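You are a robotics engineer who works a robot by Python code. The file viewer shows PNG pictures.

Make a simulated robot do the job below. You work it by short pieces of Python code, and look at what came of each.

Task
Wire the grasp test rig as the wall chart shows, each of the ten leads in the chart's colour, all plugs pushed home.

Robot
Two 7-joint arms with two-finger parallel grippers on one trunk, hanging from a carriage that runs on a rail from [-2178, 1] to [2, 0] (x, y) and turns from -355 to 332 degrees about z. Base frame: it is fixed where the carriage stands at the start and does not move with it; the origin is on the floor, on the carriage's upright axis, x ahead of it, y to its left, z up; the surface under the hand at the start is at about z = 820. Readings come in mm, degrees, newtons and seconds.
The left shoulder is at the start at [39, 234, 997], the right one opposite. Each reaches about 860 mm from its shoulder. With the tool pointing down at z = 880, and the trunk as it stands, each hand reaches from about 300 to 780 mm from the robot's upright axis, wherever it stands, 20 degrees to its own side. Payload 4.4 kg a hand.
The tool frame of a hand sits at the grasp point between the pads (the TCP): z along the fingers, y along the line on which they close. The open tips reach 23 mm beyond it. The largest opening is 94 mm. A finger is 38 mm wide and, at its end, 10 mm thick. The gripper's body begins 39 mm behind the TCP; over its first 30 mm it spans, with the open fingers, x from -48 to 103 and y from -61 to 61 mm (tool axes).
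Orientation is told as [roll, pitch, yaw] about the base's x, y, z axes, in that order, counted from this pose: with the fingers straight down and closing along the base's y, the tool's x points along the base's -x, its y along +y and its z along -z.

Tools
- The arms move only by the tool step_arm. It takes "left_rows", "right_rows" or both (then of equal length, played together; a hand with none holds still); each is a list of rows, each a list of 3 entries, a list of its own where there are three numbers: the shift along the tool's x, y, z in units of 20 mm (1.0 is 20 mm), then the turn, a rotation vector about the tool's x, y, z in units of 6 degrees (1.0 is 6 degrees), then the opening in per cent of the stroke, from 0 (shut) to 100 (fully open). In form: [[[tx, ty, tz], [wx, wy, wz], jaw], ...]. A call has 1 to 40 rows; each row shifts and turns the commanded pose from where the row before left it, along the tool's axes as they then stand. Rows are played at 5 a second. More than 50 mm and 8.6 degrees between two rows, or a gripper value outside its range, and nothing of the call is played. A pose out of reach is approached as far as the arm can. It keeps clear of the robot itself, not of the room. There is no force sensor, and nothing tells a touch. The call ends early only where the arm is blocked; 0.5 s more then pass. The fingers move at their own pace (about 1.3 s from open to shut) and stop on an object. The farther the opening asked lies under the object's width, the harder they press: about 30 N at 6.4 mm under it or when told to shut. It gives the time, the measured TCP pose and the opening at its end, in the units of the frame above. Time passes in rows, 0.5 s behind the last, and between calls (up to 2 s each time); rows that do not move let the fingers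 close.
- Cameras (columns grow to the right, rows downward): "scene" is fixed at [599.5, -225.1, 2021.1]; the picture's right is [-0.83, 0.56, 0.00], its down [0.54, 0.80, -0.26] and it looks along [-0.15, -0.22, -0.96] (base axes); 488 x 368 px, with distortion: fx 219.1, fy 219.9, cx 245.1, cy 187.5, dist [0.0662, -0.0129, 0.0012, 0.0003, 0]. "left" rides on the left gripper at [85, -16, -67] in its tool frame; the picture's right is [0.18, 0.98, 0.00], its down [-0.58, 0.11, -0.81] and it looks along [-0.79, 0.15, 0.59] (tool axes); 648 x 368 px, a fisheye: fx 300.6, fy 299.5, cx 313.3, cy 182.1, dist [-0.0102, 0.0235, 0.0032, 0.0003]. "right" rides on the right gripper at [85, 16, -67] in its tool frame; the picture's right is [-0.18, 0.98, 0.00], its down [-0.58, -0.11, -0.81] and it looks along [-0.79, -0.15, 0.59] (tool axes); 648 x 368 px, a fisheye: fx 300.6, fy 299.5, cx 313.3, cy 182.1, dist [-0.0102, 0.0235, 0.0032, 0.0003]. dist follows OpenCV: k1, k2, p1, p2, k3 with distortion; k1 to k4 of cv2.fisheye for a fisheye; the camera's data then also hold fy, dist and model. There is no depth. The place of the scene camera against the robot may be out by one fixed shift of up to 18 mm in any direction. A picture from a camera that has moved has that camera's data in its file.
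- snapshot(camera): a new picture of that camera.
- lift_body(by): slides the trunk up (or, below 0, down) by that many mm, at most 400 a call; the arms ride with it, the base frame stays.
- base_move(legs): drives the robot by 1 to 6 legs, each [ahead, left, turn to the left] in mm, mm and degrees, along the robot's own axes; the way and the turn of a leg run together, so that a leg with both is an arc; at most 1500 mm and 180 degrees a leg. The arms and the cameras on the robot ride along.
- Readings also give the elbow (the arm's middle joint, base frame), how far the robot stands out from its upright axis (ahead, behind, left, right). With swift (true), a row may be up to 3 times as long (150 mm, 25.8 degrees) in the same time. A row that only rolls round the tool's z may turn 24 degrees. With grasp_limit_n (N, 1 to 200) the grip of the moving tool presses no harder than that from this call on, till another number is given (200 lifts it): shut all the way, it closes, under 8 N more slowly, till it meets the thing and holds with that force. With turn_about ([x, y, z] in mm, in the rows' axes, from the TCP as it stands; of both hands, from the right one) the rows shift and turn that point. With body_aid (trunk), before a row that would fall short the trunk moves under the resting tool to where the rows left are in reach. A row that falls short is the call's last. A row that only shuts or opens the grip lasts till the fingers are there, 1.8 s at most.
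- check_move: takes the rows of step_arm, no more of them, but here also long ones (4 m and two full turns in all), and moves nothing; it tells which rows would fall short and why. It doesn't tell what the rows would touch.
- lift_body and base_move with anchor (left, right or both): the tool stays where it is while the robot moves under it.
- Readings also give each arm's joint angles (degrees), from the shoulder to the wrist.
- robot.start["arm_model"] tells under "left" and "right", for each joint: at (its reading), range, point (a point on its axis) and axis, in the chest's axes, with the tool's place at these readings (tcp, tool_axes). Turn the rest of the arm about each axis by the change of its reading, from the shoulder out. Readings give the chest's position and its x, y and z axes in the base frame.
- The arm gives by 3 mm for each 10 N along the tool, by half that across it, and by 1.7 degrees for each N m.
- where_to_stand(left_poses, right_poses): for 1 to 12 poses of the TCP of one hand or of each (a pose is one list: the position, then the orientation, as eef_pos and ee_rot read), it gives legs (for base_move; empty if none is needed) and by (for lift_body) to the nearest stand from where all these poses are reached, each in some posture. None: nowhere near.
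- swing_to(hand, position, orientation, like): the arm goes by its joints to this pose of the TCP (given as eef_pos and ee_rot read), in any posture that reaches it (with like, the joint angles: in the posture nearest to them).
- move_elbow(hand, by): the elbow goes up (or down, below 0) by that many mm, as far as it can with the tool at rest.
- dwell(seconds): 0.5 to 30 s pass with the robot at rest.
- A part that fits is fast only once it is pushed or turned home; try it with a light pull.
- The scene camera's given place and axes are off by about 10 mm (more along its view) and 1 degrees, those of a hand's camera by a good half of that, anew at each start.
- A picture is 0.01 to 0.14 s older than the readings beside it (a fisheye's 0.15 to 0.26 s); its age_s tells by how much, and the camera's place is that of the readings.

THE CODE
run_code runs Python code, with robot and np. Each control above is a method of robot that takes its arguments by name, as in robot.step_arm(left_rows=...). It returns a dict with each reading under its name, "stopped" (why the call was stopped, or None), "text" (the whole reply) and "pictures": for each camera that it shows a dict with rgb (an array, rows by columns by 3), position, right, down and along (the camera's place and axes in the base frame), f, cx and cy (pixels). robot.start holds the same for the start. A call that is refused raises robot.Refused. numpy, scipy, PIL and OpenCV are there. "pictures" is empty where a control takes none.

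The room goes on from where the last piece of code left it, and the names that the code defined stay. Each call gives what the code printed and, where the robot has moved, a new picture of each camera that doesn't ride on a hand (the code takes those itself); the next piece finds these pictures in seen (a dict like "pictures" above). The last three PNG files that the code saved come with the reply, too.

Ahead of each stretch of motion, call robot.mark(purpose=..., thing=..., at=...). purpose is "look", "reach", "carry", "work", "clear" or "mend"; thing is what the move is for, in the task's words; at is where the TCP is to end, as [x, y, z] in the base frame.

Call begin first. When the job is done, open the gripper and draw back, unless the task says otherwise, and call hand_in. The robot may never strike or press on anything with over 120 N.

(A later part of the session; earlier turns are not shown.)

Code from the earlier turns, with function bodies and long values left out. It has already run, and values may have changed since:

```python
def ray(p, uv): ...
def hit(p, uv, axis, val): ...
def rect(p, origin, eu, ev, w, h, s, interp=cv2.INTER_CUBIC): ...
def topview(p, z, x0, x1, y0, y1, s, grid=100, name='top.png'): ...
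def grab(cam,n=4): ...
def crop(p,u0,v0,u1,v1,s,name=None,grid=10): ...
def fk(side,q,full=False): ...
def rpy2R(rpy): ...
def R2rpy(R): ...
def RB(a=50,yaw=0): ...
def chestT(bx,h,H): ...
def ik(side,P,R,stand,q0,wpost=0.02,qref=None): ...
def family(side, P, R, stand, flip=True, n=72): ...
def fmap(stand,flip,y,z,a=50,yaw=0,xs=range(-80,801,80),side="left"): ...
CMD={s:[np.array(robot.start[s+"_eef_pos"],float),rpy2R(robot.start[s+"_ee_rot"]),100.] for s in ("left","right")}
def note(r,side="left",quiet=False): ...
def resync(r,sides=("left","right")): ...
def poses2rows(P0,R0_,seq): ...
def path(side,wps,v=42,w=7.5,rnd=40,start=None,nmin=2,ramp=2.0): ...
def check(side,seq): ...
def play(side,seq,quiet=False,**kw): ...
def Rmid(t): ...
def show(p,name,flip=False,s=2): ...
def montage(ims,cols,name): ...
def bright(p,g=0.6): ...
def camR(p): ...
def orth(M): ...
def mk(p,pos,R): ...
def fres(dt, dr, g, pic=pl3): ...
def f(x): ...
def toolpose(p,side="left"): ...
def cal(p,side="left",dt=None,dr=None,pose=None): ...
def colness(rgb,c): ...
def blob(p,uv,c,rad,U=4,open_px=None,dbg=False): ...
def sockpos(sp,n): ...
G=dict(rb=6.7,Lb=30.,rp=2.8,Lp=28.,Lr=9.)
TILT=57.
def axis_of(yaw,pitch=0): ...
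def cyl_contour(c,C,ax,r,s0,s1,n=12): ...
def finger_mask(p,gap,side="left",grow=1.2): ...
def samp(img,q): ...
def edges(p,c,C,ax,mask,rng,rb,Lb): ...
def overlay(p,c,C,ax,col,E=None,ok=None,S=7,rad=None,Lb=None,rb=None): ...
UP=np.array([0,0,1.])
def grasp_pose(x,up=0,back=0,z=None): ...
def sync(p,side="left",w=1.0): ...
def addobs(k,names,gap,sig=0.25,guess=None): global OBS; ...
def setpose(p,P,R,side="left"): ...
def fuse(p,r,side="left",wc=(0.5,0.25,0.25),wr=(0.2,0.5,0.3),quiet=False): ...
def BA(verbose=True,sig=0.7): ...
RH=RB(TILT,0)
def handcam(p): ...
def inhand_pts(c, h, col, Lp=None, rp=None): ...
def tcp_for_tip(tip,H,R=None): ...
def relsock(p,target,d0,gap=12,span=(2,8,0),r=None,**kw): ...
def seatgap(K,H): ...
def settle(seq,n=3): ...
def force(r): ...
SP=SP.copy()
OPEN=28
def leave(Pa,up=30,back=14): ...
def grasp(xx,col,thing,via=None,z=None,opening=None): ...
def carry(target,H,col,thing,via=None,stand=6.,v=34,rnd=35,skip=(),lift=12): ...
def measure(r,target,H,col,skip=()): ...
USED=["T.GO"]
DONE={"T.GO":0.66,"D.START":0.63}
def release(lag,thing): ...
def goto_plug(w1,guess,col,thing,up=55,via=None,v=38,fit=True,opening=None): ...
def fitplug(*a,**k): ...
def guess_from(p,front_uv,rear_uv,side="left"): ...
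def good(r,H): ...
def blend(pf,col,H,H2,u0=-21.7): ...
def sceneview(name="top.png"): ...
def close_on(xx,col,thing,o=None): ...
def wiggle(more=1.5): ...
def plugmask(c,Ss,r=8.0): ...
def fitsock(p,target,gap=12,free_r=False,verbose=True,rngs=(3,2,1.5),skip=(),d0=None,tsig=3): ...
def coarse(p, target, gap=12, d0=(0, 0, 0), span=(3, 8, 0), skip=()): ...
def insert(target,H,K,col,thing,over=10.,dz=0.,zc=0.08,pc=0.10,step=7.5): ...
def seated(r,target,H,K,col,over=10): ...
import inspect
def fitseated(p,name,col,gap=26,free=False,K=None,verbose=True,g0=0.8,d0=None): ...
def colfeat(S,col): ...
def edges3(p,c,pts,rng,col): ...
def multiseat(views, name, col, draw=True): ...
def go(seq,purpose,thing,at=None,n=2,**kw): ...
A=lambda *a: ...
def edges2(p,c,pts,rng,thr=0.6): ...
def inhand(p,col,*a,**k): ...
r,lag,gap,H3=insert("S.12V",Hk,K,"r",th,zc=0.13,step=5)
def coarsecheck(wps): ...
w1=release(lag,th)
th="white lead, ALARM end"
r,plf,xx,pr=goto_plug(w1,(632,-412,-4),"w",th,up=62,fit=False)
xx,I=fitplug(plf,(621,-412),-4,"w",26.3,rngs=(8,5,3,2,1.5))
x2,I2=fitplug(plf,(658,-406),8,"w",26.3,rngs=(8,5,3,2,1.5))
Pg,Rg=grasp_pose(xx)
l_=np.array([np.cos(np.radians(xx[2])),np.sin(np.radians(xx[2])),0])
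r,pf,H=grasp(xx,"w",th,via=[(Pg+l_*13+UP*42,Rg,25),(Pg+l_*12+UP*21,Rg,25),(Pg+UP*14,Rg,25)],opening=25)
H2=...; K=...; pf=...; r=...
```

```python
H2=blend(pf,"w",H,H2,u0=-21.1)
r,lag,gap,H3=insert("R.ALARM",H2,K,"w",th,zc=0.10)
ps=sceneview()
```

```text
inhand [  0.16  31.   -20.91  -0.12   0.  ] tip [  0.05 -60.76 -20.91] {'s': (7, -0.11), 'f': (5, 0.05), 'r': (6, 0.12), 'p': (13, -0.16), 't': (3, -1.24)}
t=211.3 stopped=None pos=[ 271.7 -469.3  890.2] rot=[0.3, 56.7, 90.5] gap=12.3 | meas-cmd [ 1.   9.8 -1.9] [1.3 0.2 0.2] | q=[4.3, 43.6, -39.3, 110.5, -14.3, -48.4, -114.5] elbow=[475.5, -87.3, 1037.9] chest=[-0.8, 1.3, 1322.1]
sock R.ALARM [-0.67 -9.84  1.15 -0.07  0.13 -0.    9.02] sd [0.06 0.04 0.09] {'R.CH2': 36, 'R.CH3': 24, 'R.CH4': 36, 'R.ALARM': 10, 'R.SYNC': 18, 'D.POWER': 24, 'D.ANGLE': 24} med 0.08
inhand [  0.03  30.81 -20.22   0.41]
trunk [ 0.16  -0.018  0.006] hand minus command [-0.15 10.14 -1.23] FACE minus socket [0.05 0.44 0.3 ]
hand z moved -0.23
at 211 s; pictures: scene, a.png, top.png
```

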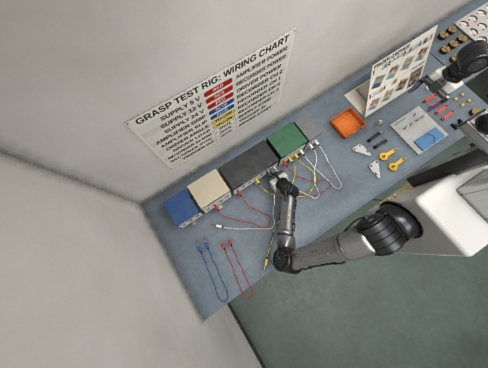

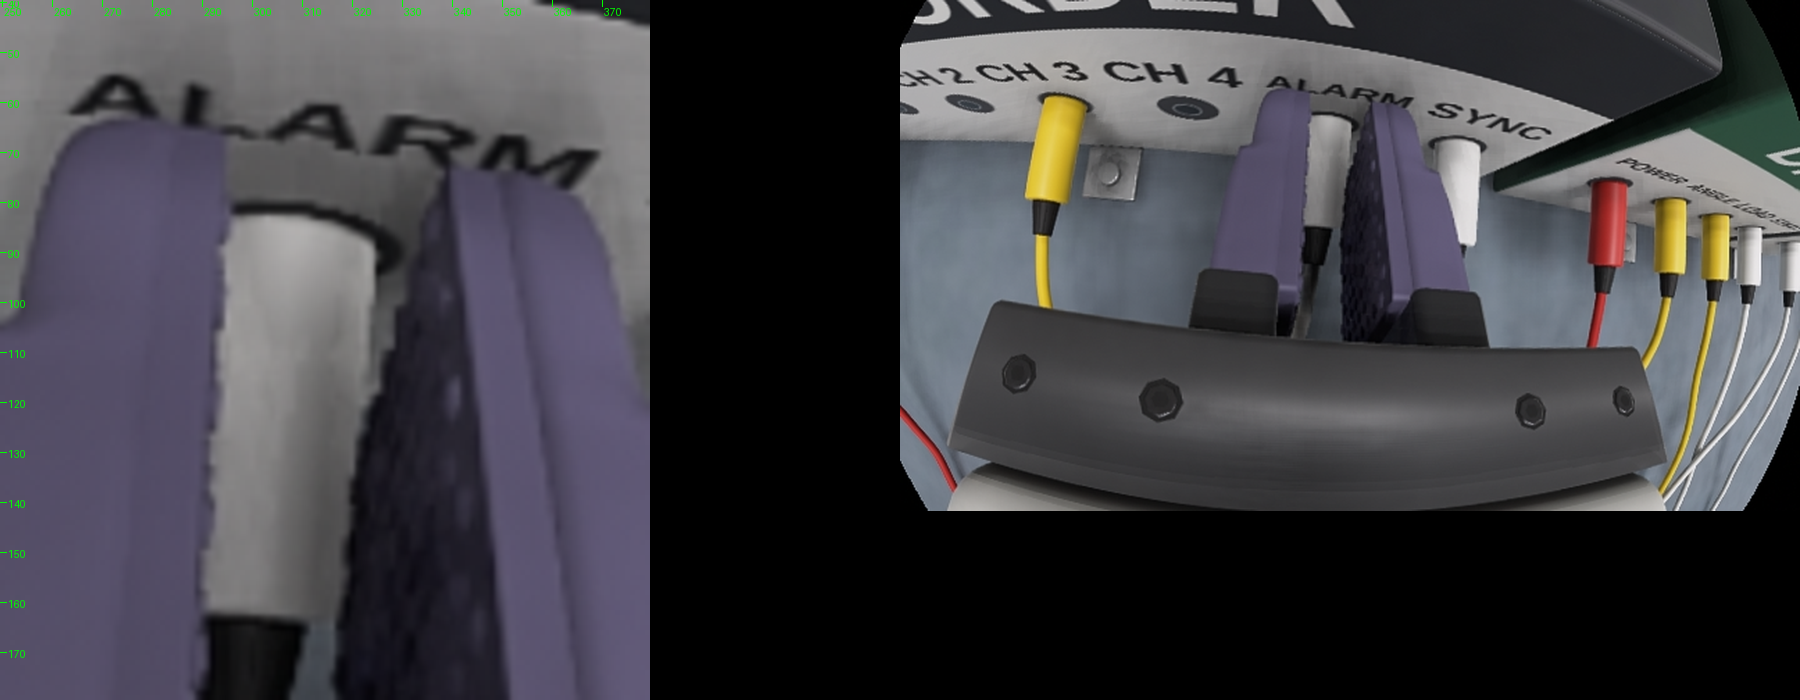

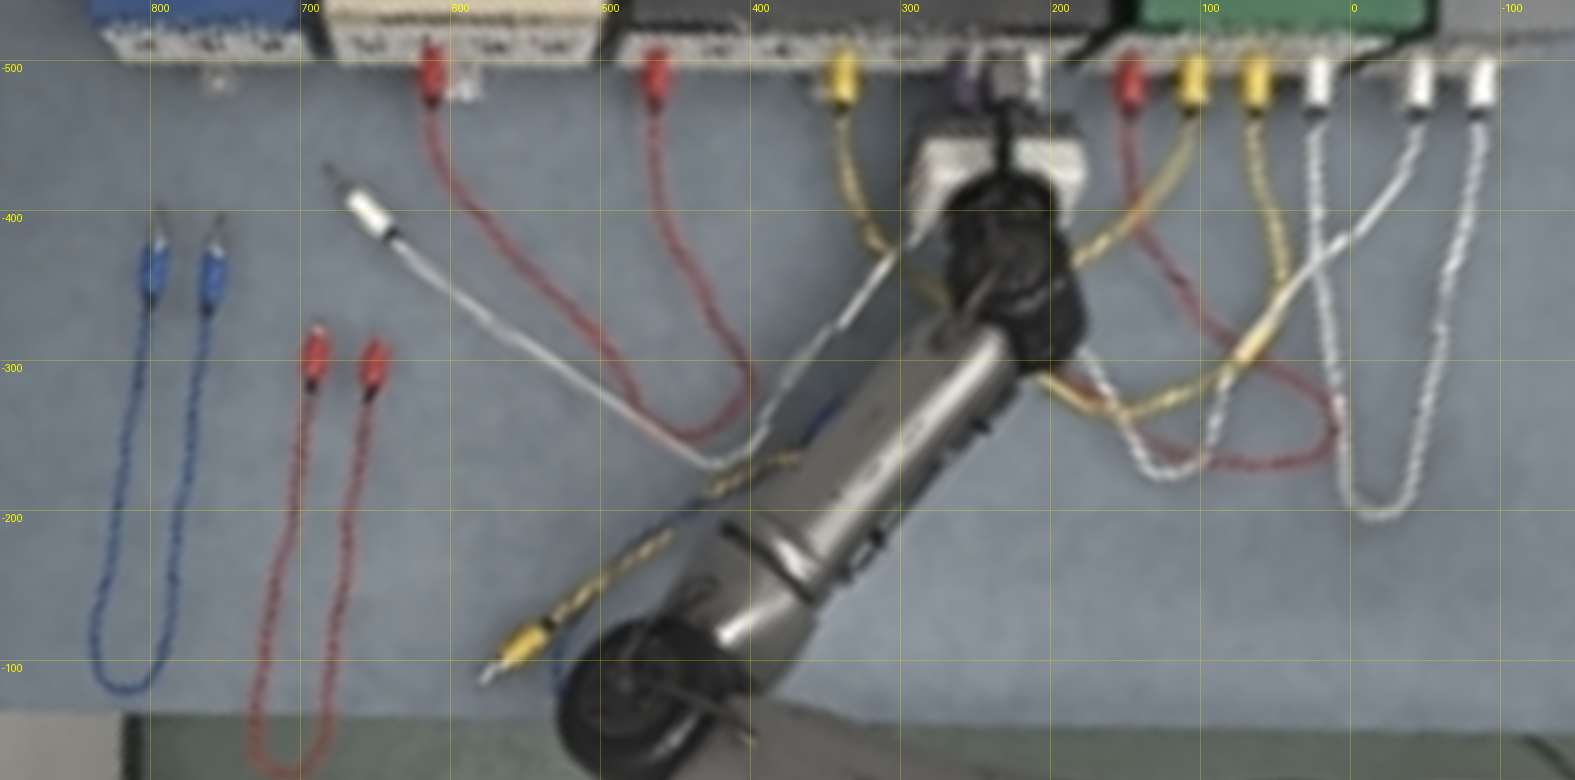

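```python
USED.append("R.ALARM"); DONE["R.ALARM"]=gap[1]
w1=release(lag,th); th="white lead, STOP end"
out=goto_plug(w1,(659,-399,50),"w",th,up=60,via=[(A(400,-415,932),RB(TILT,15),OPEN)])
if out: r,plf,xx,pr=out
```

```text
t=215.9 stopped=None pos=[ 646.1 -387.3  909.6] rot=[0.2, 56.9, 139.9] gap=26.2 | meas-cmd [0.6 0.4 0.7] [-0.   0.1 -0.3] | q=[-21.5, 62.9, -6.8, 95.9, -7.4, -52.1, -82.7] elbow=[567.4, -10.1, 1148.4] chest=[-0.7, -0.5, 1321.4]
cam-cmd [0.4 1.  2.1] [-0.13  0.08 -0.11] read-cmd [0.6 0.4 0.7] [-0.02  0.15 -0.27]
plug w [ 657.99 -399.37   43.7     6.99   29.28] n [24, 6, 6] med res px 0.11
at 216 s; pictures: scene, left.png, right.png, a.png
```

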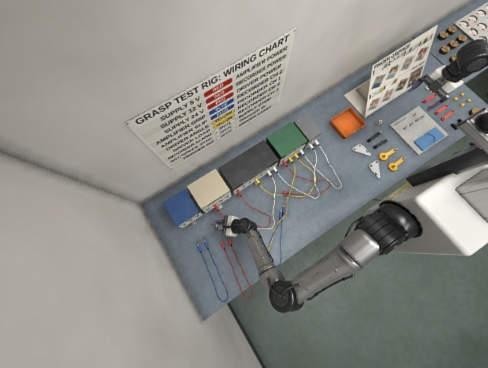

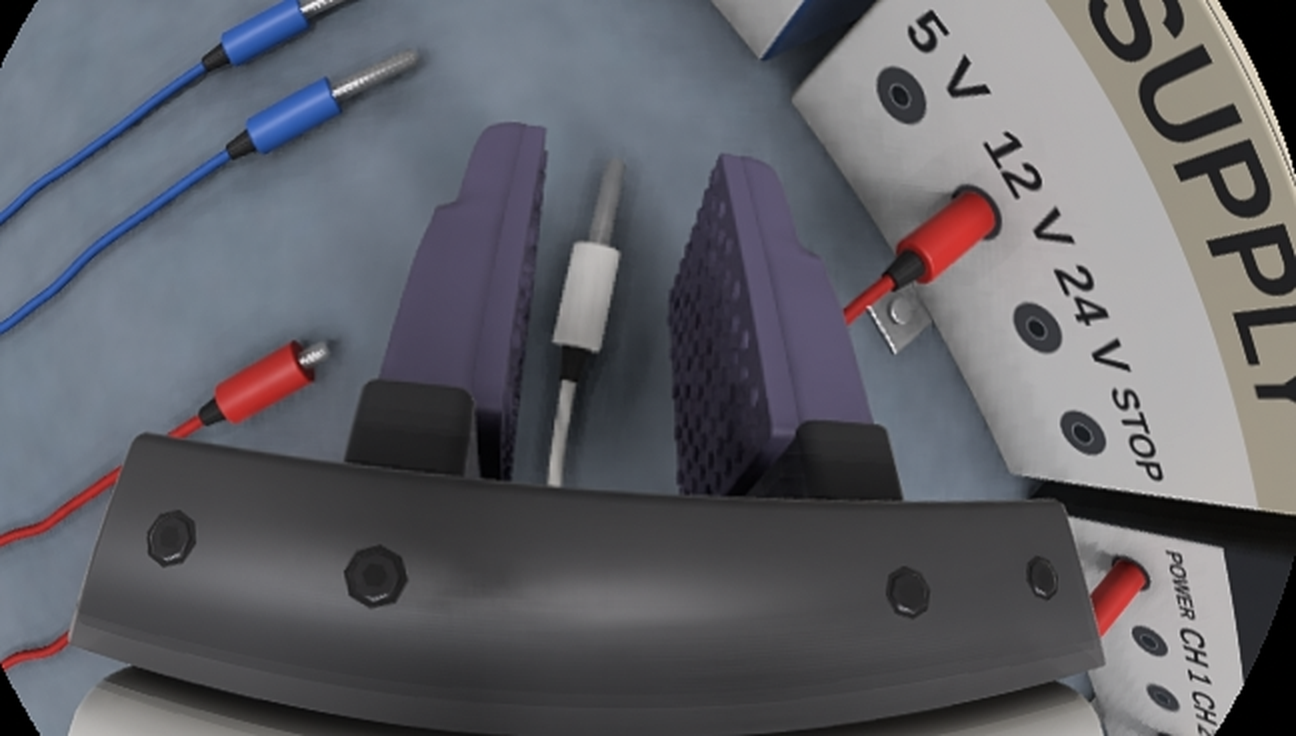

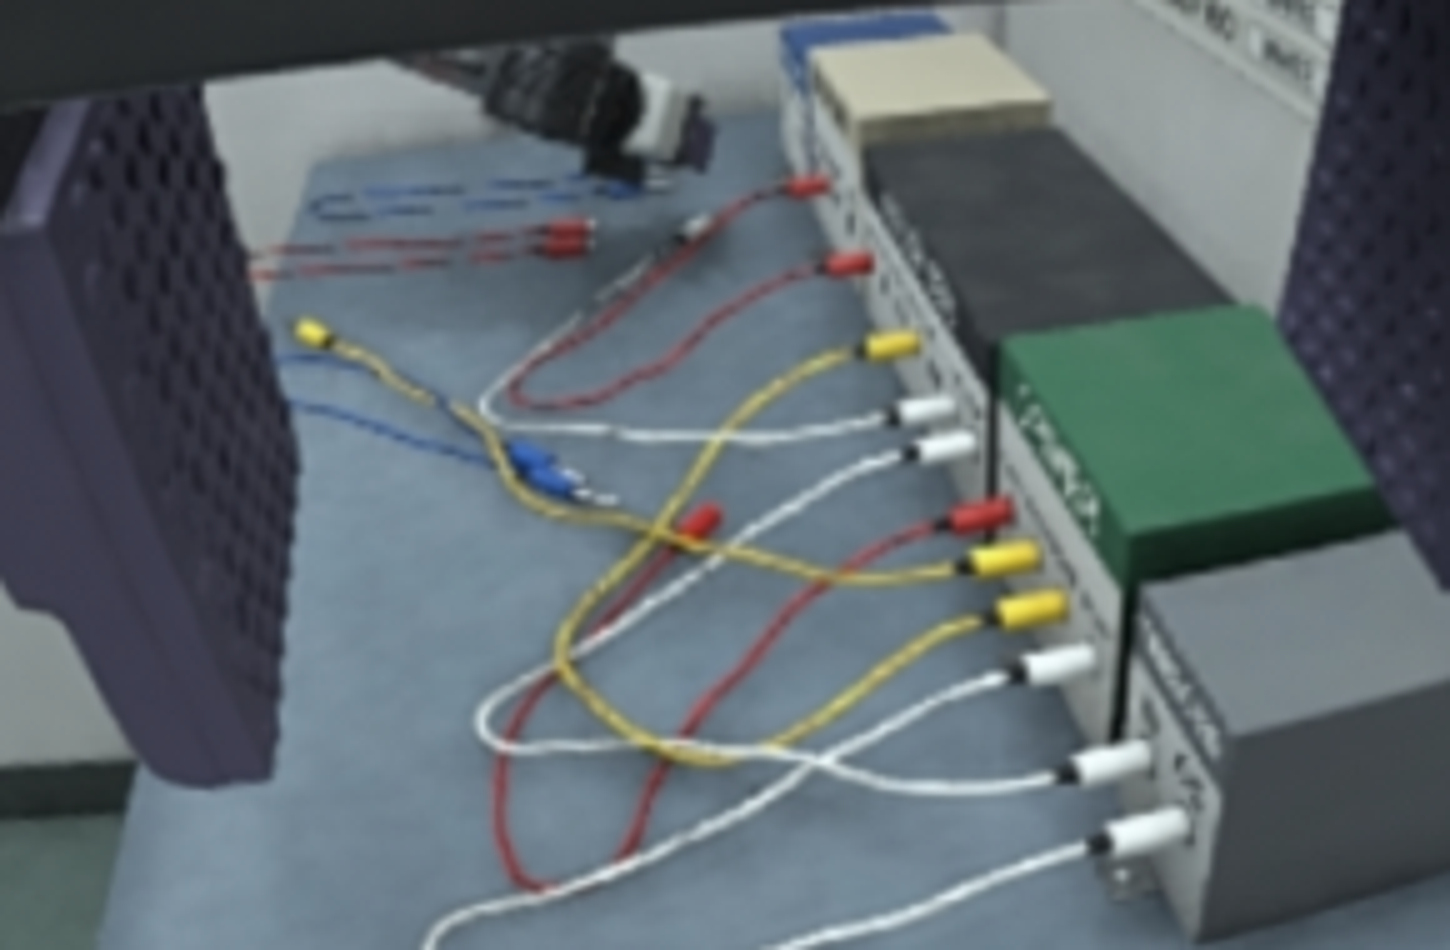

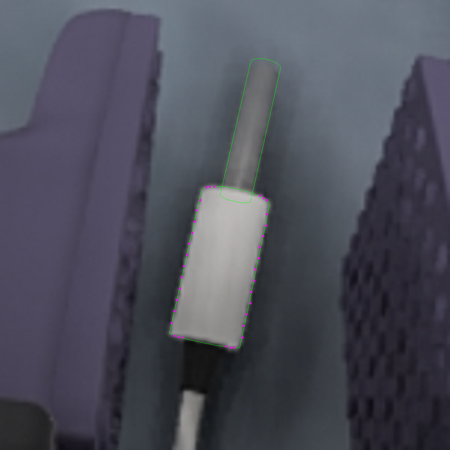

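```python
r,pf,H=grasp(xx,"w",th)
print(good(r,H)); Pgz=CMD["left"][0][2]
if good(r,H):
    S=sockpos(SP,"S.STOP"); Pt=tcp_for_tip(S+[0,6,0],H)
    via=[(A(645,-405,935),RB(TILT,32),0),(A(555,-412,935),RB(TILT,4),0),(Pt+[0,14,5],RH,0)]
    out=carry("S.STOP",H,"w",th,via=via,v=30,rnd=[35,30,10],skip=USED)
    if out: r,pf,H2,K=out
else: show(pf,"left.png")
```

```text
t=218.8 stopped=None pos=[ 645.6 -385.6  848.8] rot=[-0.2, 57.1, 133.8] gap=12.4 | meas-cmd [-0.2  1.  -0.1] [ 0.  -0.1  0.3] | q=[-17.1, 56.7, -11.7, 85.6, -16.2, -40.6, -82.2] elbow=[543.0, -11.9, 1112.9] chest=[-0.6, -0.5, 1321.4]
cam-cmd [-0.2 -1.7  0.3] [-0.   -0.16  0.21] read-cmd [-0.2  1.  -0.1] [ 0.   -0.15  0.27]
inhand [  0.25  32.62 -20.92   0.    -0.  ] tip [  0.25 -62.37 -20.92] {'s': (8, -0.04), 'f': (5, -0.05), 'r': (6, -0.04), 'p': (24, -0.19), 't': (5, 0.64)}
True
t=221.5 stopped=None pos=[ 537.6 -432.2  890.5] rot=[-0.4, 56.9, 89.8] gap=12.4 | meas-cmd [ 1.3 -0.2 -0.7] [ 0.1 -0.2  0.1] | q=[-16.2, 67.7, -19.9, 94.4, -20.9, -11.9, -90.3] elbow=[576.7, -31.8, 1167.1] chest=[-0.3, -1.5, 1320.6]
cam-cmd [-0.2 -0.2  0.6] [ 0.2  -0.06 -0.02] read-cmd [ 1.3 -0.2 -0.7] [ 0.1  -0.22  0.14]
inhand [  0.28  32.68 -20.96  -0.1   -0.  ] tip [  0.18 -62.43 -20.96] {'s': (7, -0.06), 'f': (5, 0.02), 'r': (6, 0.01), 'p': (8, -0.49), 't': (2, -0.7)}
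sock S.STOP [ 0.51  0.61 -0.51 -0.01  0.17  0.03  9.04] sd [0.04 0.03 0.05] {'S.5V': 29, 'S.12V': 10, 'S.24V': 22, 'S.STOP': 29, 'R.POWER': 24, 'R.CH1': 36, 'R.CH2': 36} med 0.09
socket-tip [ 0.25 -5.28 -0.31] S [ 537.1  -499.79  869.79]
at 222 s; pictures: scene, a.png
```

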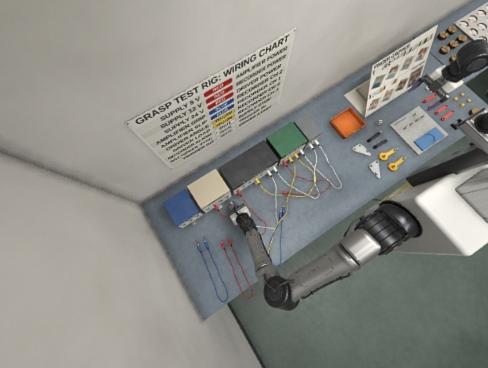

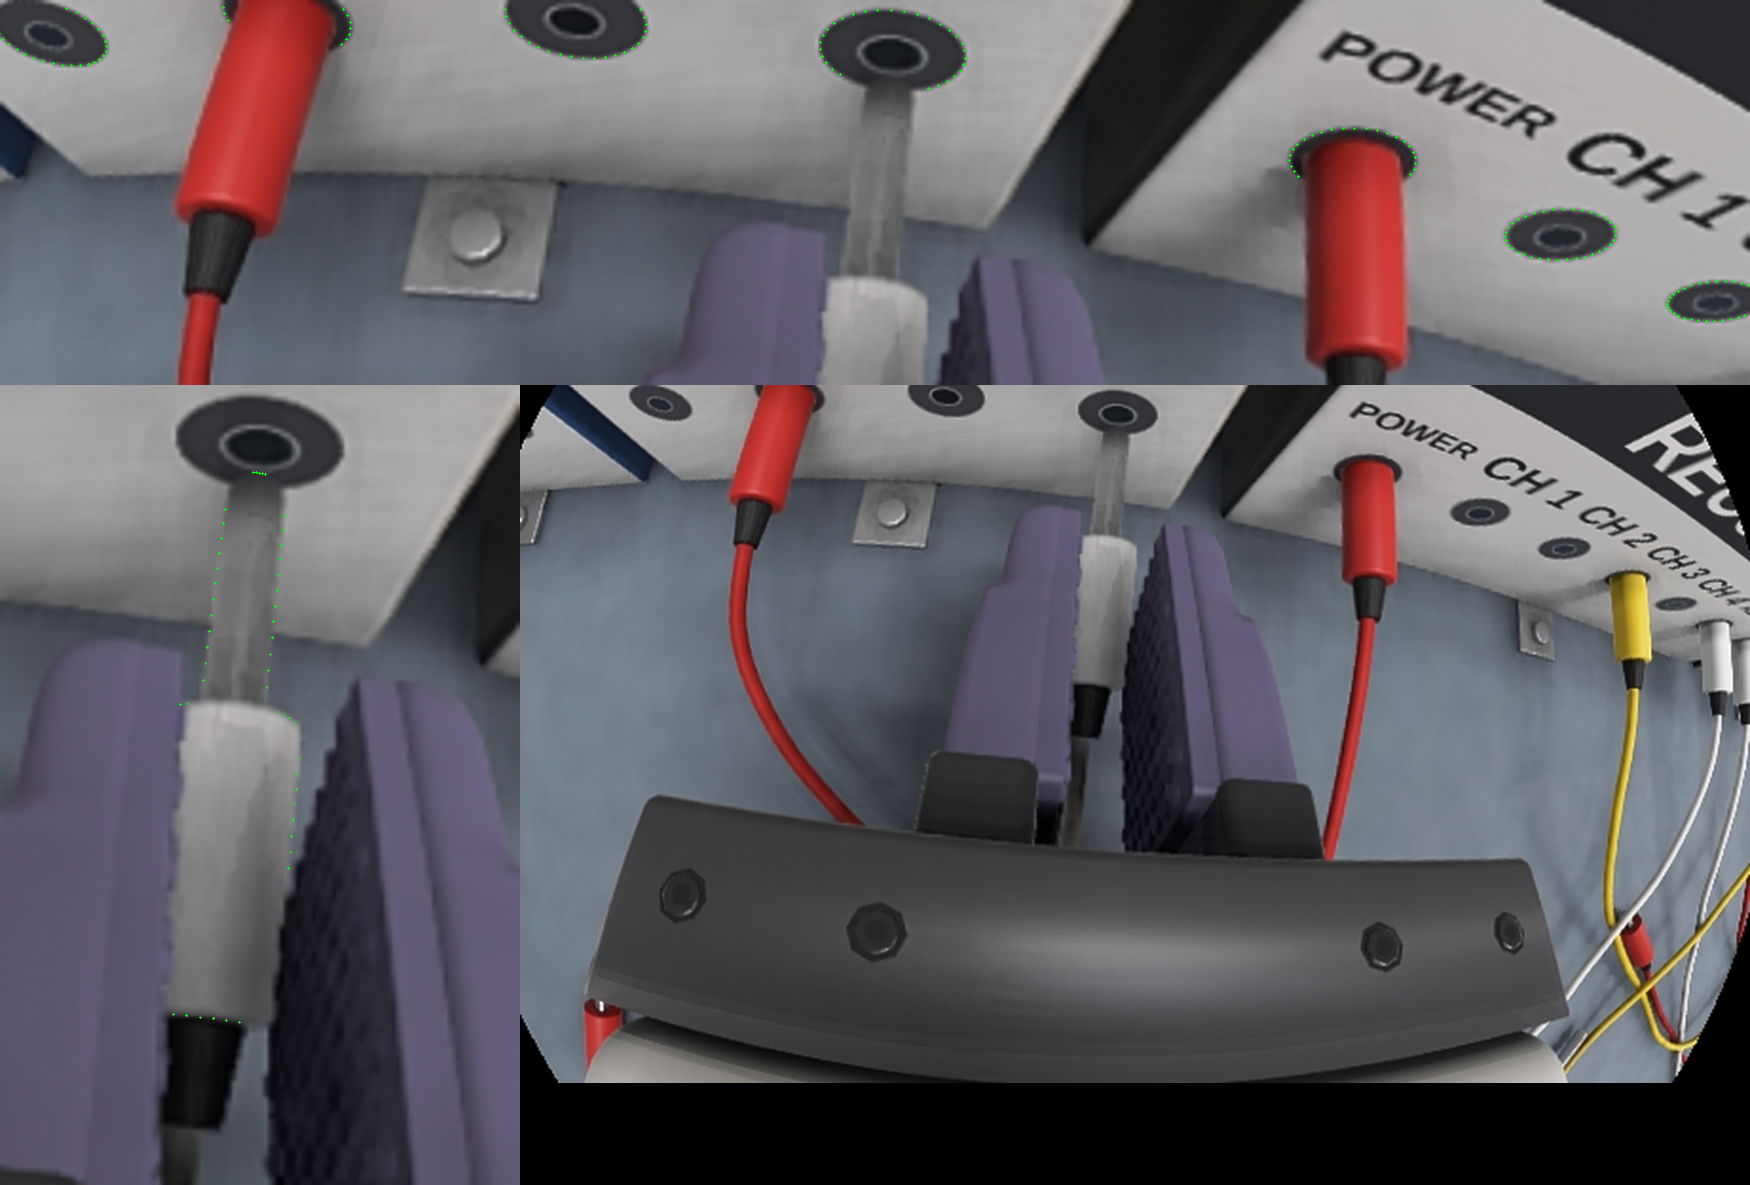

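```python
pfStop=pf
H2=blend(pf,"w",H,H2,u0=-21.5)
r,lag,gap,H3=insert("S.STOP",H2,K,"w",th,zc=0.10)
ps=sceneview()
```

```text
inhand [  0.17  32.72 -21.13   0.06   0.01] tip [  0.23 -62.47 -21.12] {'s': (8, -0.03), 'f': (5, 0.01), 'r': (6, -0.03), 'p': (8, -0.51), 't': (5, -0.65)}
t=223.9 stopped=None pos=[ 536.8 -466.4  890. ] rot=[0.4, 56.8, 90.2] gap=12.9 | meas-cmd [-0.1 10.7 -1.9] [ 1.2  0.2 -0.1] | q=[-1.9, 67.7, -32.3, 89.2, -15.7, -11.1, -92.9] elbow=[573.8, -67.9, 1162.9] chest=[-1.3, 1.5, 1320.5]
sock S.STOP [ -0.08 -10.45   2.17  -0.02   0.04   0.     9.04] sd [0.06 0.03 0.06] {'S.5V': 36, 'S.12V': 24, 'S.24V': 36, 'S.STOP': 13, 'R.POWER': 24, 'R.CH1': 36, 'R.CH2': 36} med 0.08
inhand [ -0.22  32.01 -20.25   0.42]
trunk [ 0.143 -0.001  0.   ] hand minus command [ 0.58 11.06 -2.69] FACE minus socket [ 0.13  1.84 -0.92]
hand z moved -1.69
at 224 s; pictures: scene, a.png, top.png
```

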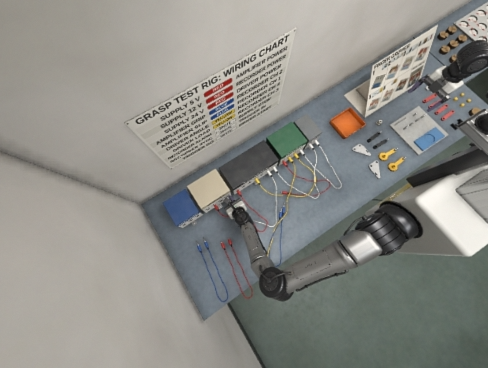

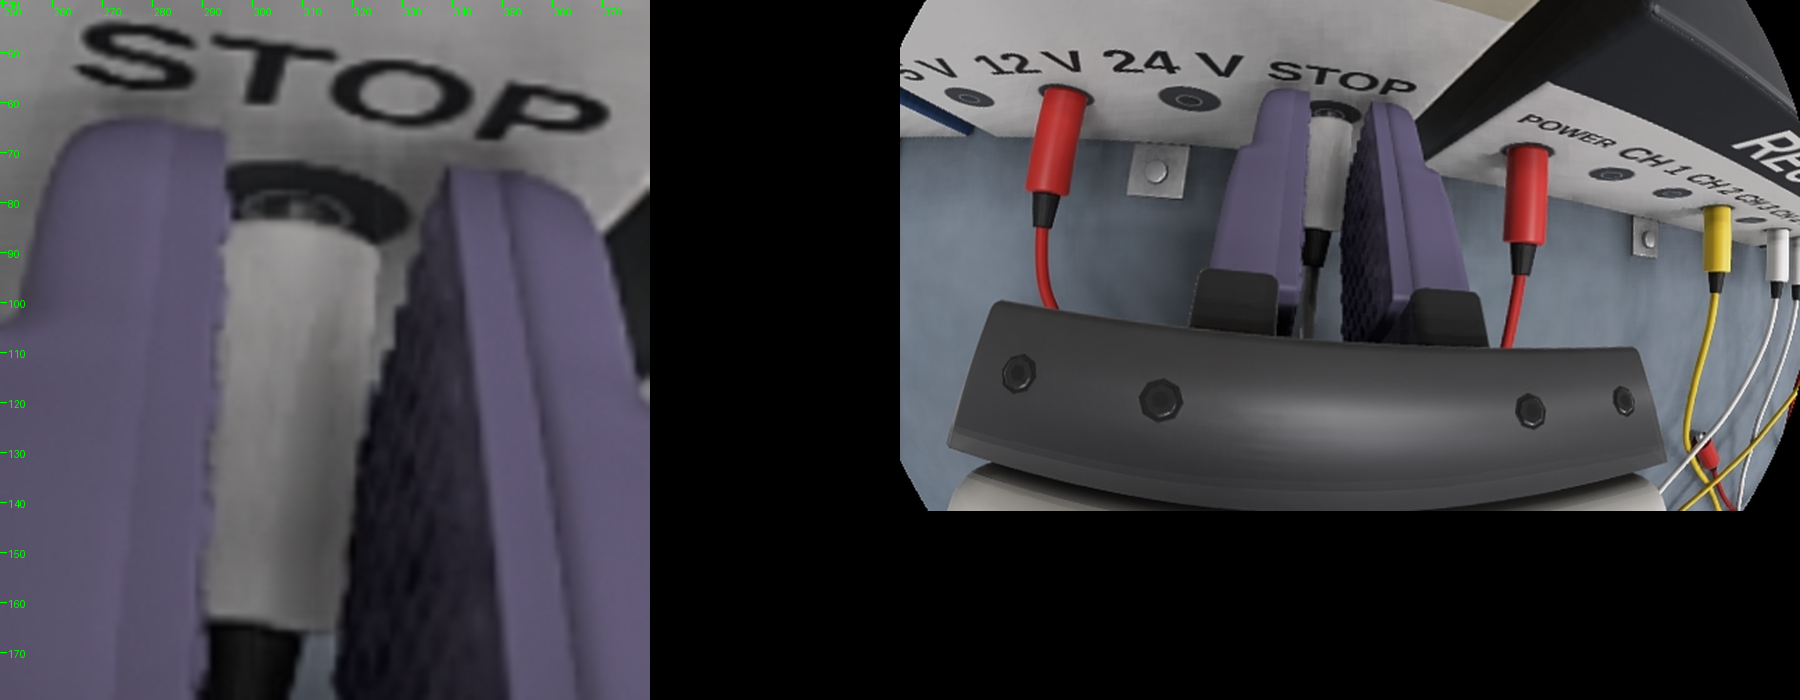

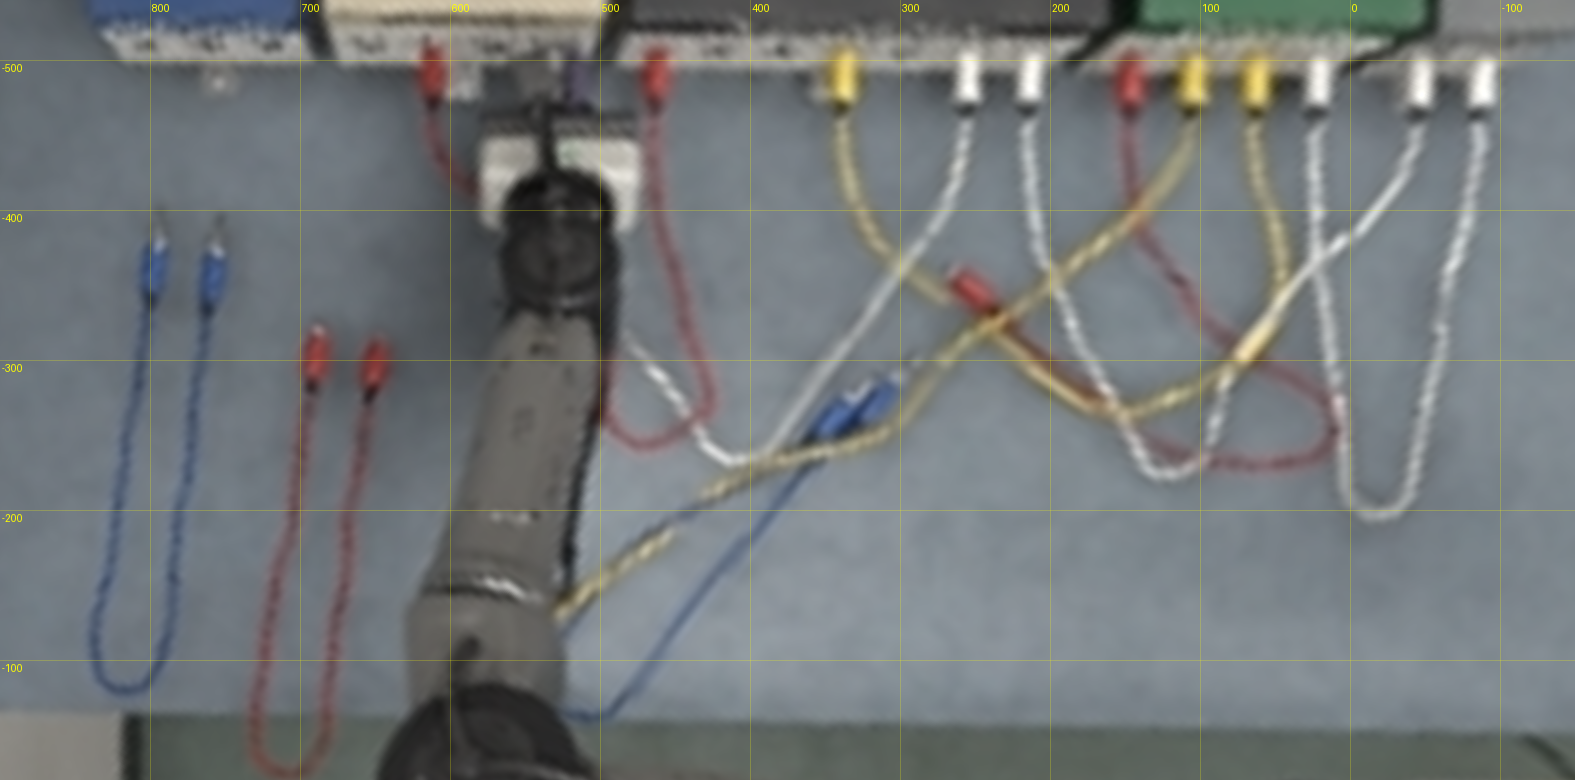

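```python
robot.mark(purpose="work",thing=th,at=[float(v) for v in tcp_for_tip(K["S"]+[0,-G["Lp"],0],H2)])
B,R_=CMD["left"][0].copy()+[0,-1.5,1.2],CMD["left"][1]
r=play("left",settle([(B+o,R_,0) for o in ([0,0,0],[0,0,1.2],[0.8,0,0.3],[-0.8,0,0],[0,0,0])],3))
r,lag,gap,H3=seated(r,"S.STOP",H3,K,"w")
```

```text
t=225.5 stopped=None pos=[ 537.3 -470.3  889.6] rot=[0.7, 57.0, 90.3] gap=12.9 | meas-cmd [ 0.4  8.3 -3.5] [ 1.   0.4 -0.3] | q=[-1.3, 67.6, -32.6, 88.9, -15.6, -10.9, -93.0] elbow=[571.0, -66.0, 1162.2] chest=[-1.4, 1.3, 1320.6]
sock S.STOP [-0.13 -8.7   2.69 -0.03  0.16 -0.01  9.04] sd [0.06 0.02 0.06] {'S.5V': 36, 'S.12V': 23, 'S.24V': 36, 'S.STOP': 8, 'R.POWER': 24, 'R.CH1': 36, 'R.CH2': 36} med 0.08
inhand [  0.03  30.2  -20.11  -0.08]
trunk [0.132 0.008 0.006] hand minus command [ 0.63  9.32 -3.2 ] FACE minus socket [ 0.16  0.34 -0.  ]
at 226 s; pictures: scene, a.png
```

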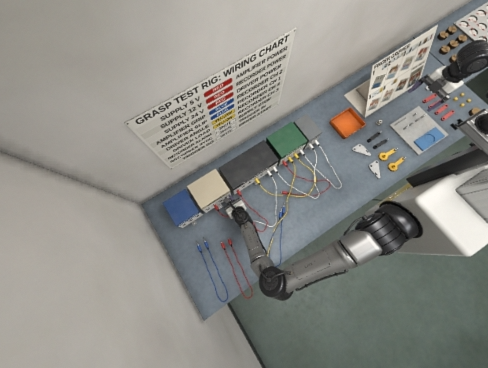

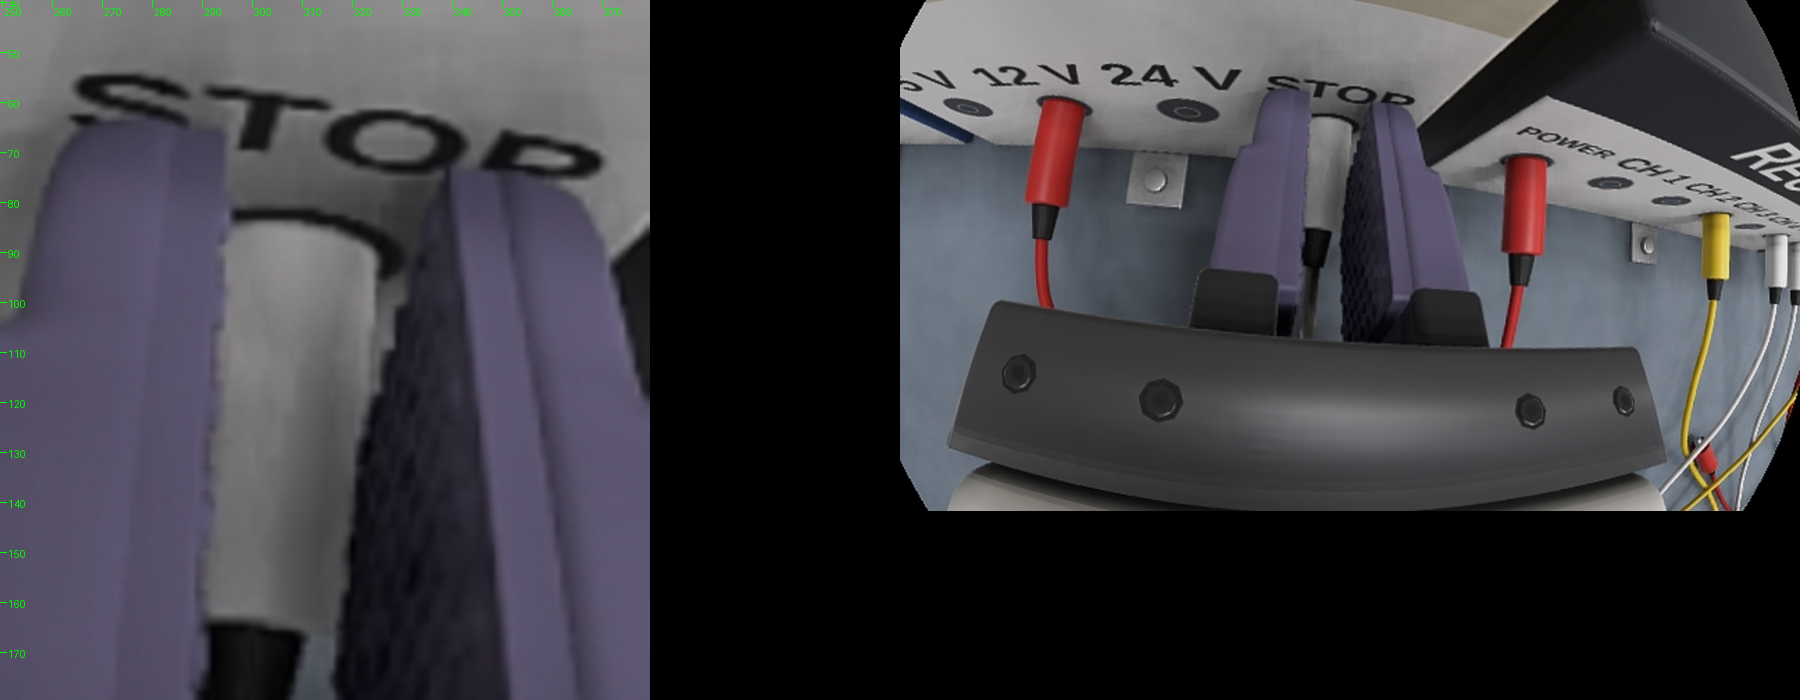

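```python
USED.append("S.STOP"); DONE["S.STOP"]=gap[1]
print(robot.where_to_stand(left_poses=[[801.6,-480,893,0,58,90],[803,-341,849,0,57,85],[655,-281,849,0,57,87]])["text"])
print(robot.where_to_stand(left_poses=[[806,-485,893,0,58,90],[815,-341,849,0,57,75]])["text"])
print(coarsecheck([(A(540,-440,930),RH,28),(A(801.6,-450,893),RH,0),(A(801.6,-480,893),RH,0)]))
print(coarsecheck([(A(540,-440,930),RH,28),(A(803,-341,849),RB(57,-5),0)]))
print(coarsecheck([(A(540,-440,930),RH,28),(A(761.6,-480,893),RH,0)]))
am=robot.start["arm_model"]["left"]; pts_=np.array(am["point"]); print(np.linalg.norm(np.diff(pts_,axis=0),axis=1), np.linalg.norm(pts_[3]-pts_[1]),np.linalg.norm(pts_[5]-pts_[3]))
```

```text
legs: []
by: -300.0
legs: []
by: -300.0
(3, 'left hand would fall short: row 3 (row 3: the arm is stretched; short by 28.0 mm and 0.0 degrees; the last pose is in reach with the trunk moved by -100.0 mm; with body_aid the robot looks for a place from which the rows are in reach)')
(3, 'left hand would fall short: row 3 (row 3: the arm is stretched; short by 18.0 mm and 0.0 degrees; the last pose is in reach with the trunk moved by -150.0 mm; with body_aid the robot looks for a place from which the rows are in reach)')
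(2, 'every row is in reach')
[ 73.         112.33668145 263.9778968  108.79434728 221.37520186  55.00009091] 375.76122737717367 327.06215005714125
at 226 s; pictures: scene
```

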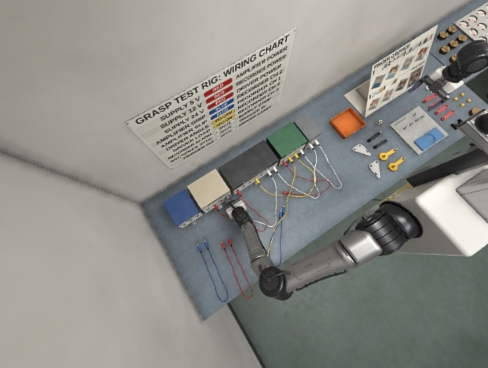

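```python
w1=release(lag,th); th="red lead, 5 V end"
Pg,Rg=grasp_pose((655,-299,-3),62)
seq=path("left",[w1,(Pg,Rg,OPEN)],v=[24,38],rnd=25)
r=go(seq,"reach",th,at=Pg-UP*62,n=0)
r=robot.lift_body(by=-150,anchor="left"); print(r["stopped"],r["left_eef_pos"],r["left_ee_rot"],r["chest position"],r["right_eef_pos"],r["left_joint angles"],r["left_elbow"])
resync(r,("right",)); pl=grab("left",4); plf=fuse(pl,r,wc=(0.2,.4,.4)); show(pl,"left.png")
xx,I=fitplug(plf,(655,-299),-3,"r",r["left_finger_gap"],rngs=(8,5,3,2,1.5)); I.resize((450,450)).save("a.png")
pr=grab("right"); crop(pr,190,40,480,230,5,grid=0).rotate(180).save("right.png")
```

```text
t=229.4 stopped=None pos=[ 654.9 -280.8  910.7] rot=[0.5, 56.8, 87.3] gap=26.5 | meas-cmd [-1.   0.6 -0.2] [ 0.2  0.3 -0.1] | q=[-54.9, 55.8, 26.1, 88.6, -30.4, 17.8, -92.4] elbow=[552.9, 104.0, 1183.9] chest=[-0.9, 0.6, 1319.8]
None [653.8, -281.2, 910.7] [0.5, 56.8, 87.4] [-1.1, 0.8, 1172.6] [-321.7, -325.7, 1092.1] [-66.4, 50.3, 55.8, 105.6, -72.3, 29.5, -44.1] [539.6, 150.9, 1068.4]
cam-cmd [-1.4  1.7  0.9] [ 0.18  0.26 -0.07] read-cmd [-2.1  0.2 -0.2] [ 0.21  0.26 -0.02]
plug r [ 653.64 -297.08   -8.56    6.82   29.79] n [24, 6, 6] med res px 0.16
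at 233 s; pictures: scene, left.png, a.png, right.png
```

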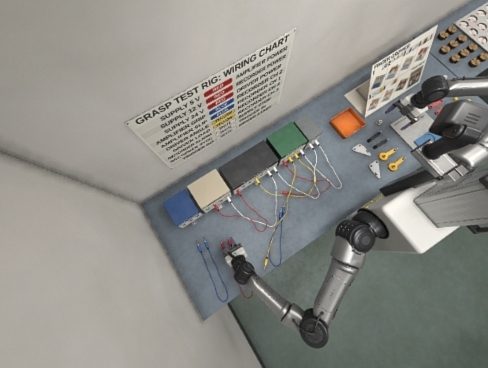

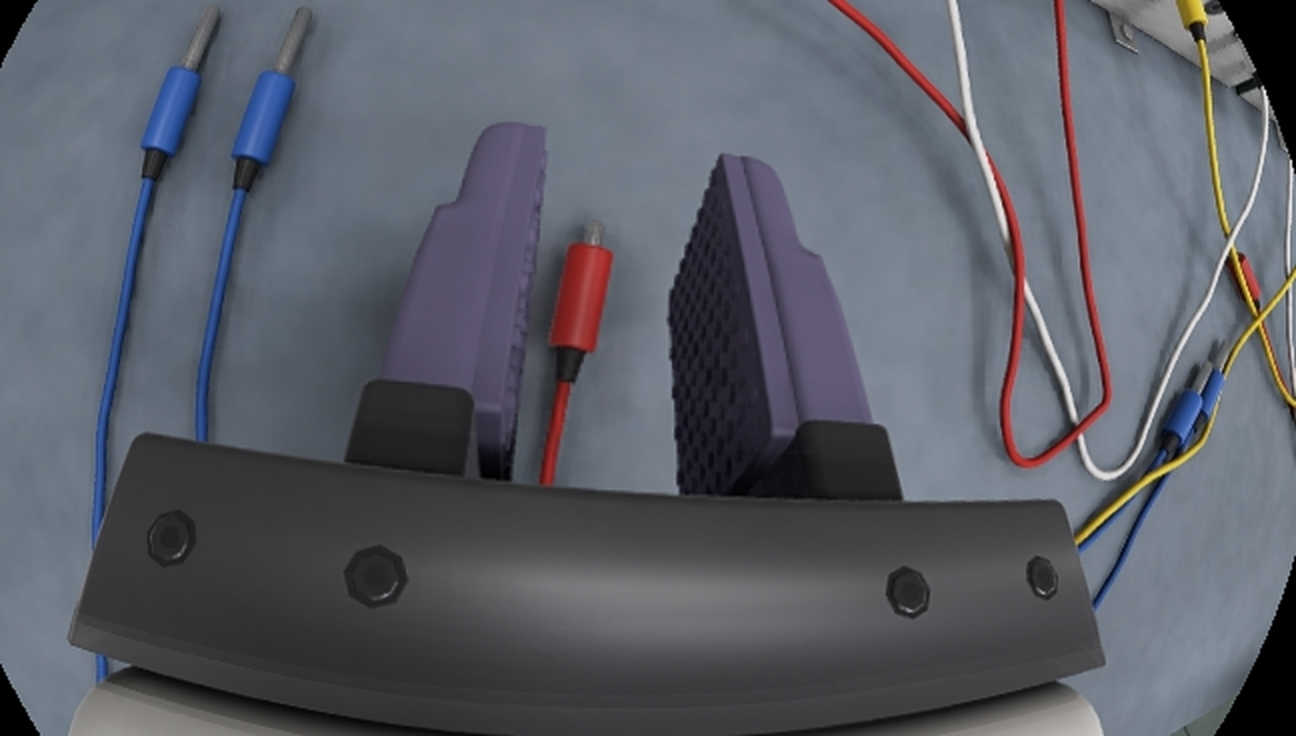

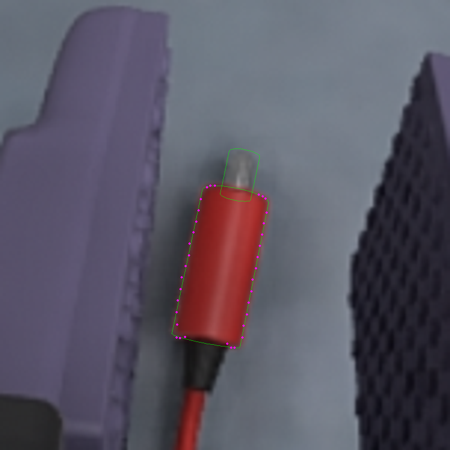

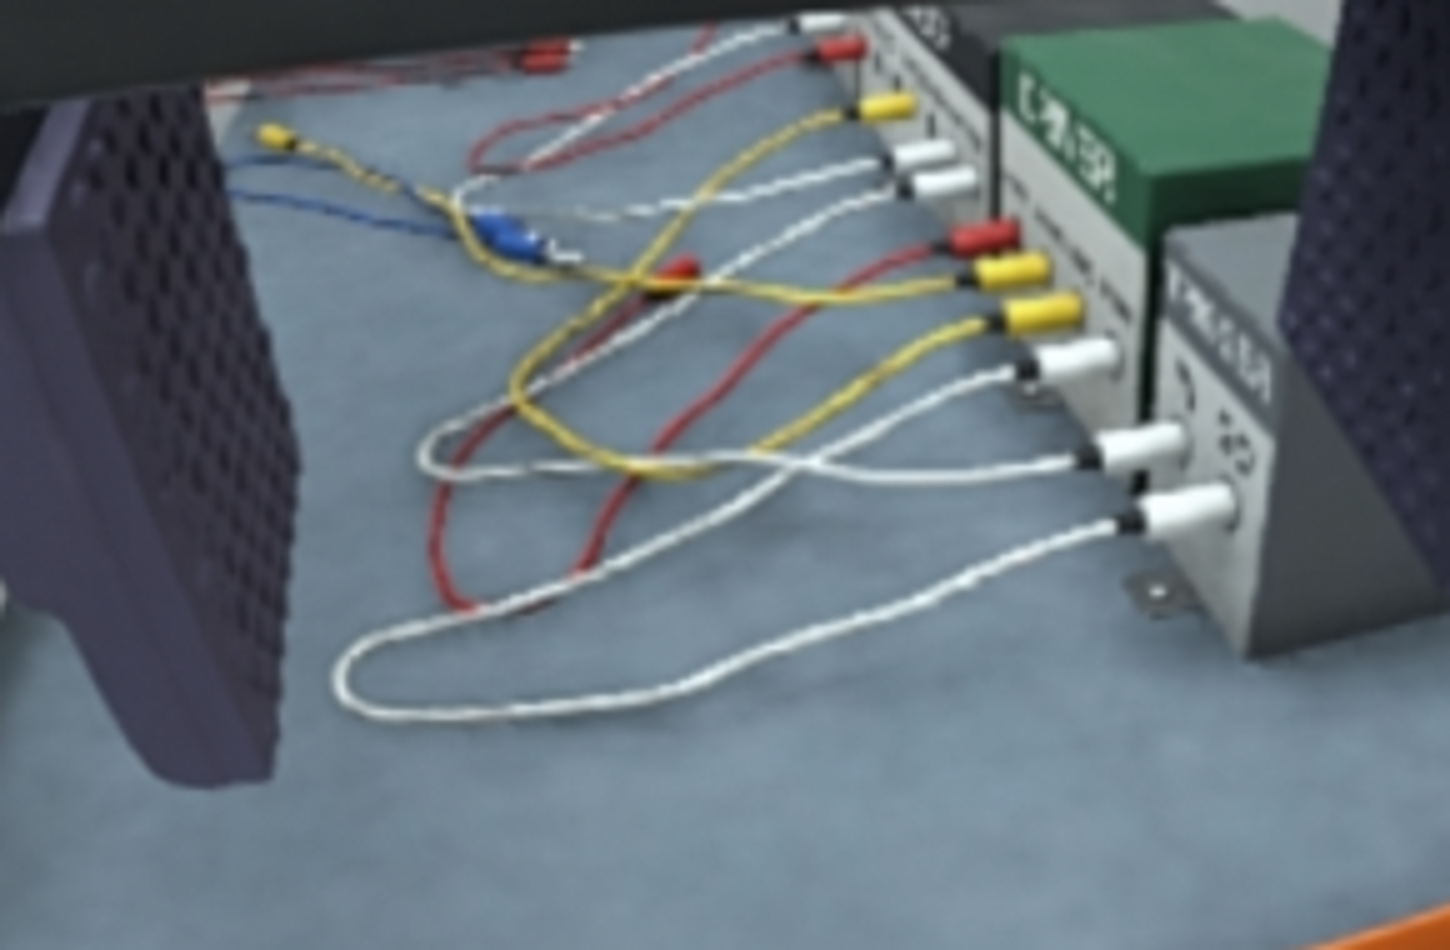

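```python
Pg,Rg=grasp_pose(xx)
t=coarsecheck([(Pg,Rg,OPEN),(A(656,-380,915),RH,0),(A(656.6,-480,893),RH,0)]); print(t)
if "every row" in t[1]:
    r,pf,H=grasp(xx,"r",th)
    print(good(r,H)); Pgz=CMD["left"][0][2]
    if good(r,H):
        S=sockpos(SP,"S.5V"); Pt=tcp_for_tip(S+[0,6,0],H)
        via=[(A(656,-300,915),RB(TILT,-5),0),(Pt+[0,30,10],RH,0)]
        out=carry("S.5V",H,"r",th,via=via,v=30,rnd=[35,20],skip=USED)
        if out: r,pf,H2,K=out; ps=sceneview()
    else: show(pf,"left.png")
```

```text
(2, 'every row is in reach')
t=235.1 stopped=None pos=[ 655.8 -280.7  848.4] rot=[-0.4, 57.0, 81.2] gap=12.3 | meas-cmd [-0.5 -1.  -0.5] [-0.  -0.2  0.1] | q=[-47.8, 43.5, 47.8, 96.9, -75.1, 42.5, -57.5] elbow=[508.5, 134.3, 982.5] chest=[-1.3, -0.2, 1171.0]
cam-cmd [-0.7 -1.  -0.3] [-0.08 -0.11 -0.05] read-cmd [-0.5 -1.  -0.5] [-0.03 -0.22  0.1 ]
inhand [  0.34  32.35 -20.97  -0.75   0.  ] tip [ -0.11 -41.55 -20.96] {'s': (8, 0.05), 'f': (6, -0.14), 'r': (6, -0.04), 'p': (8, 0.62), 't': (5, 0.26)}
True
t=237.6 stopped=None pos=[ 657.1 -454.3  893.3] rot=[-0.1, 57.2, 89.8] gap=12.1 | meas-cmd [ 0.4 -1.4  2. ] [-0.2 -0.1 -0.1] | q=[-28.1, 66.4, 22.0, 89.6, -94.2, 26.3, -19.8] elbow=[578.5, -3.4, 1037.1] chest=[-1.7, -0.9, 1172.2]
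cam-cmd [ 0.9 -1.6  0.8] [-0.12 -0.05 -0.14] read-cmd [ 0.4 -1.4  2. ] [-0.2  -0.05 -0.12]
inhand [  0.36  32.45 -20.98  -0.39   0.  ] tip [  0.13 -41.65 -20.98] {'s': (7, -0.01), 'f': (5, -0.01), 'r': (6, -0.02), 't': (1, -1.31)}
sock S.5V [-0.39  0.44 -0.82 -0.03  0.1   0.01  9.04] sd [0.04 0.03 0.06] {'A.POWER': 36, 'A.GRIP': 36, 'A.SLIP': 36, 'S.5V': 29, 'S.12V': 24, 'S.24V': 36, 'S.STOP': 24} med 0.07
socket-tip [-0.89 -4.65 -1.59] S [ 656.19 -499.96  869.48]
at 238 s; pictures: scene, a.png, top.png
```

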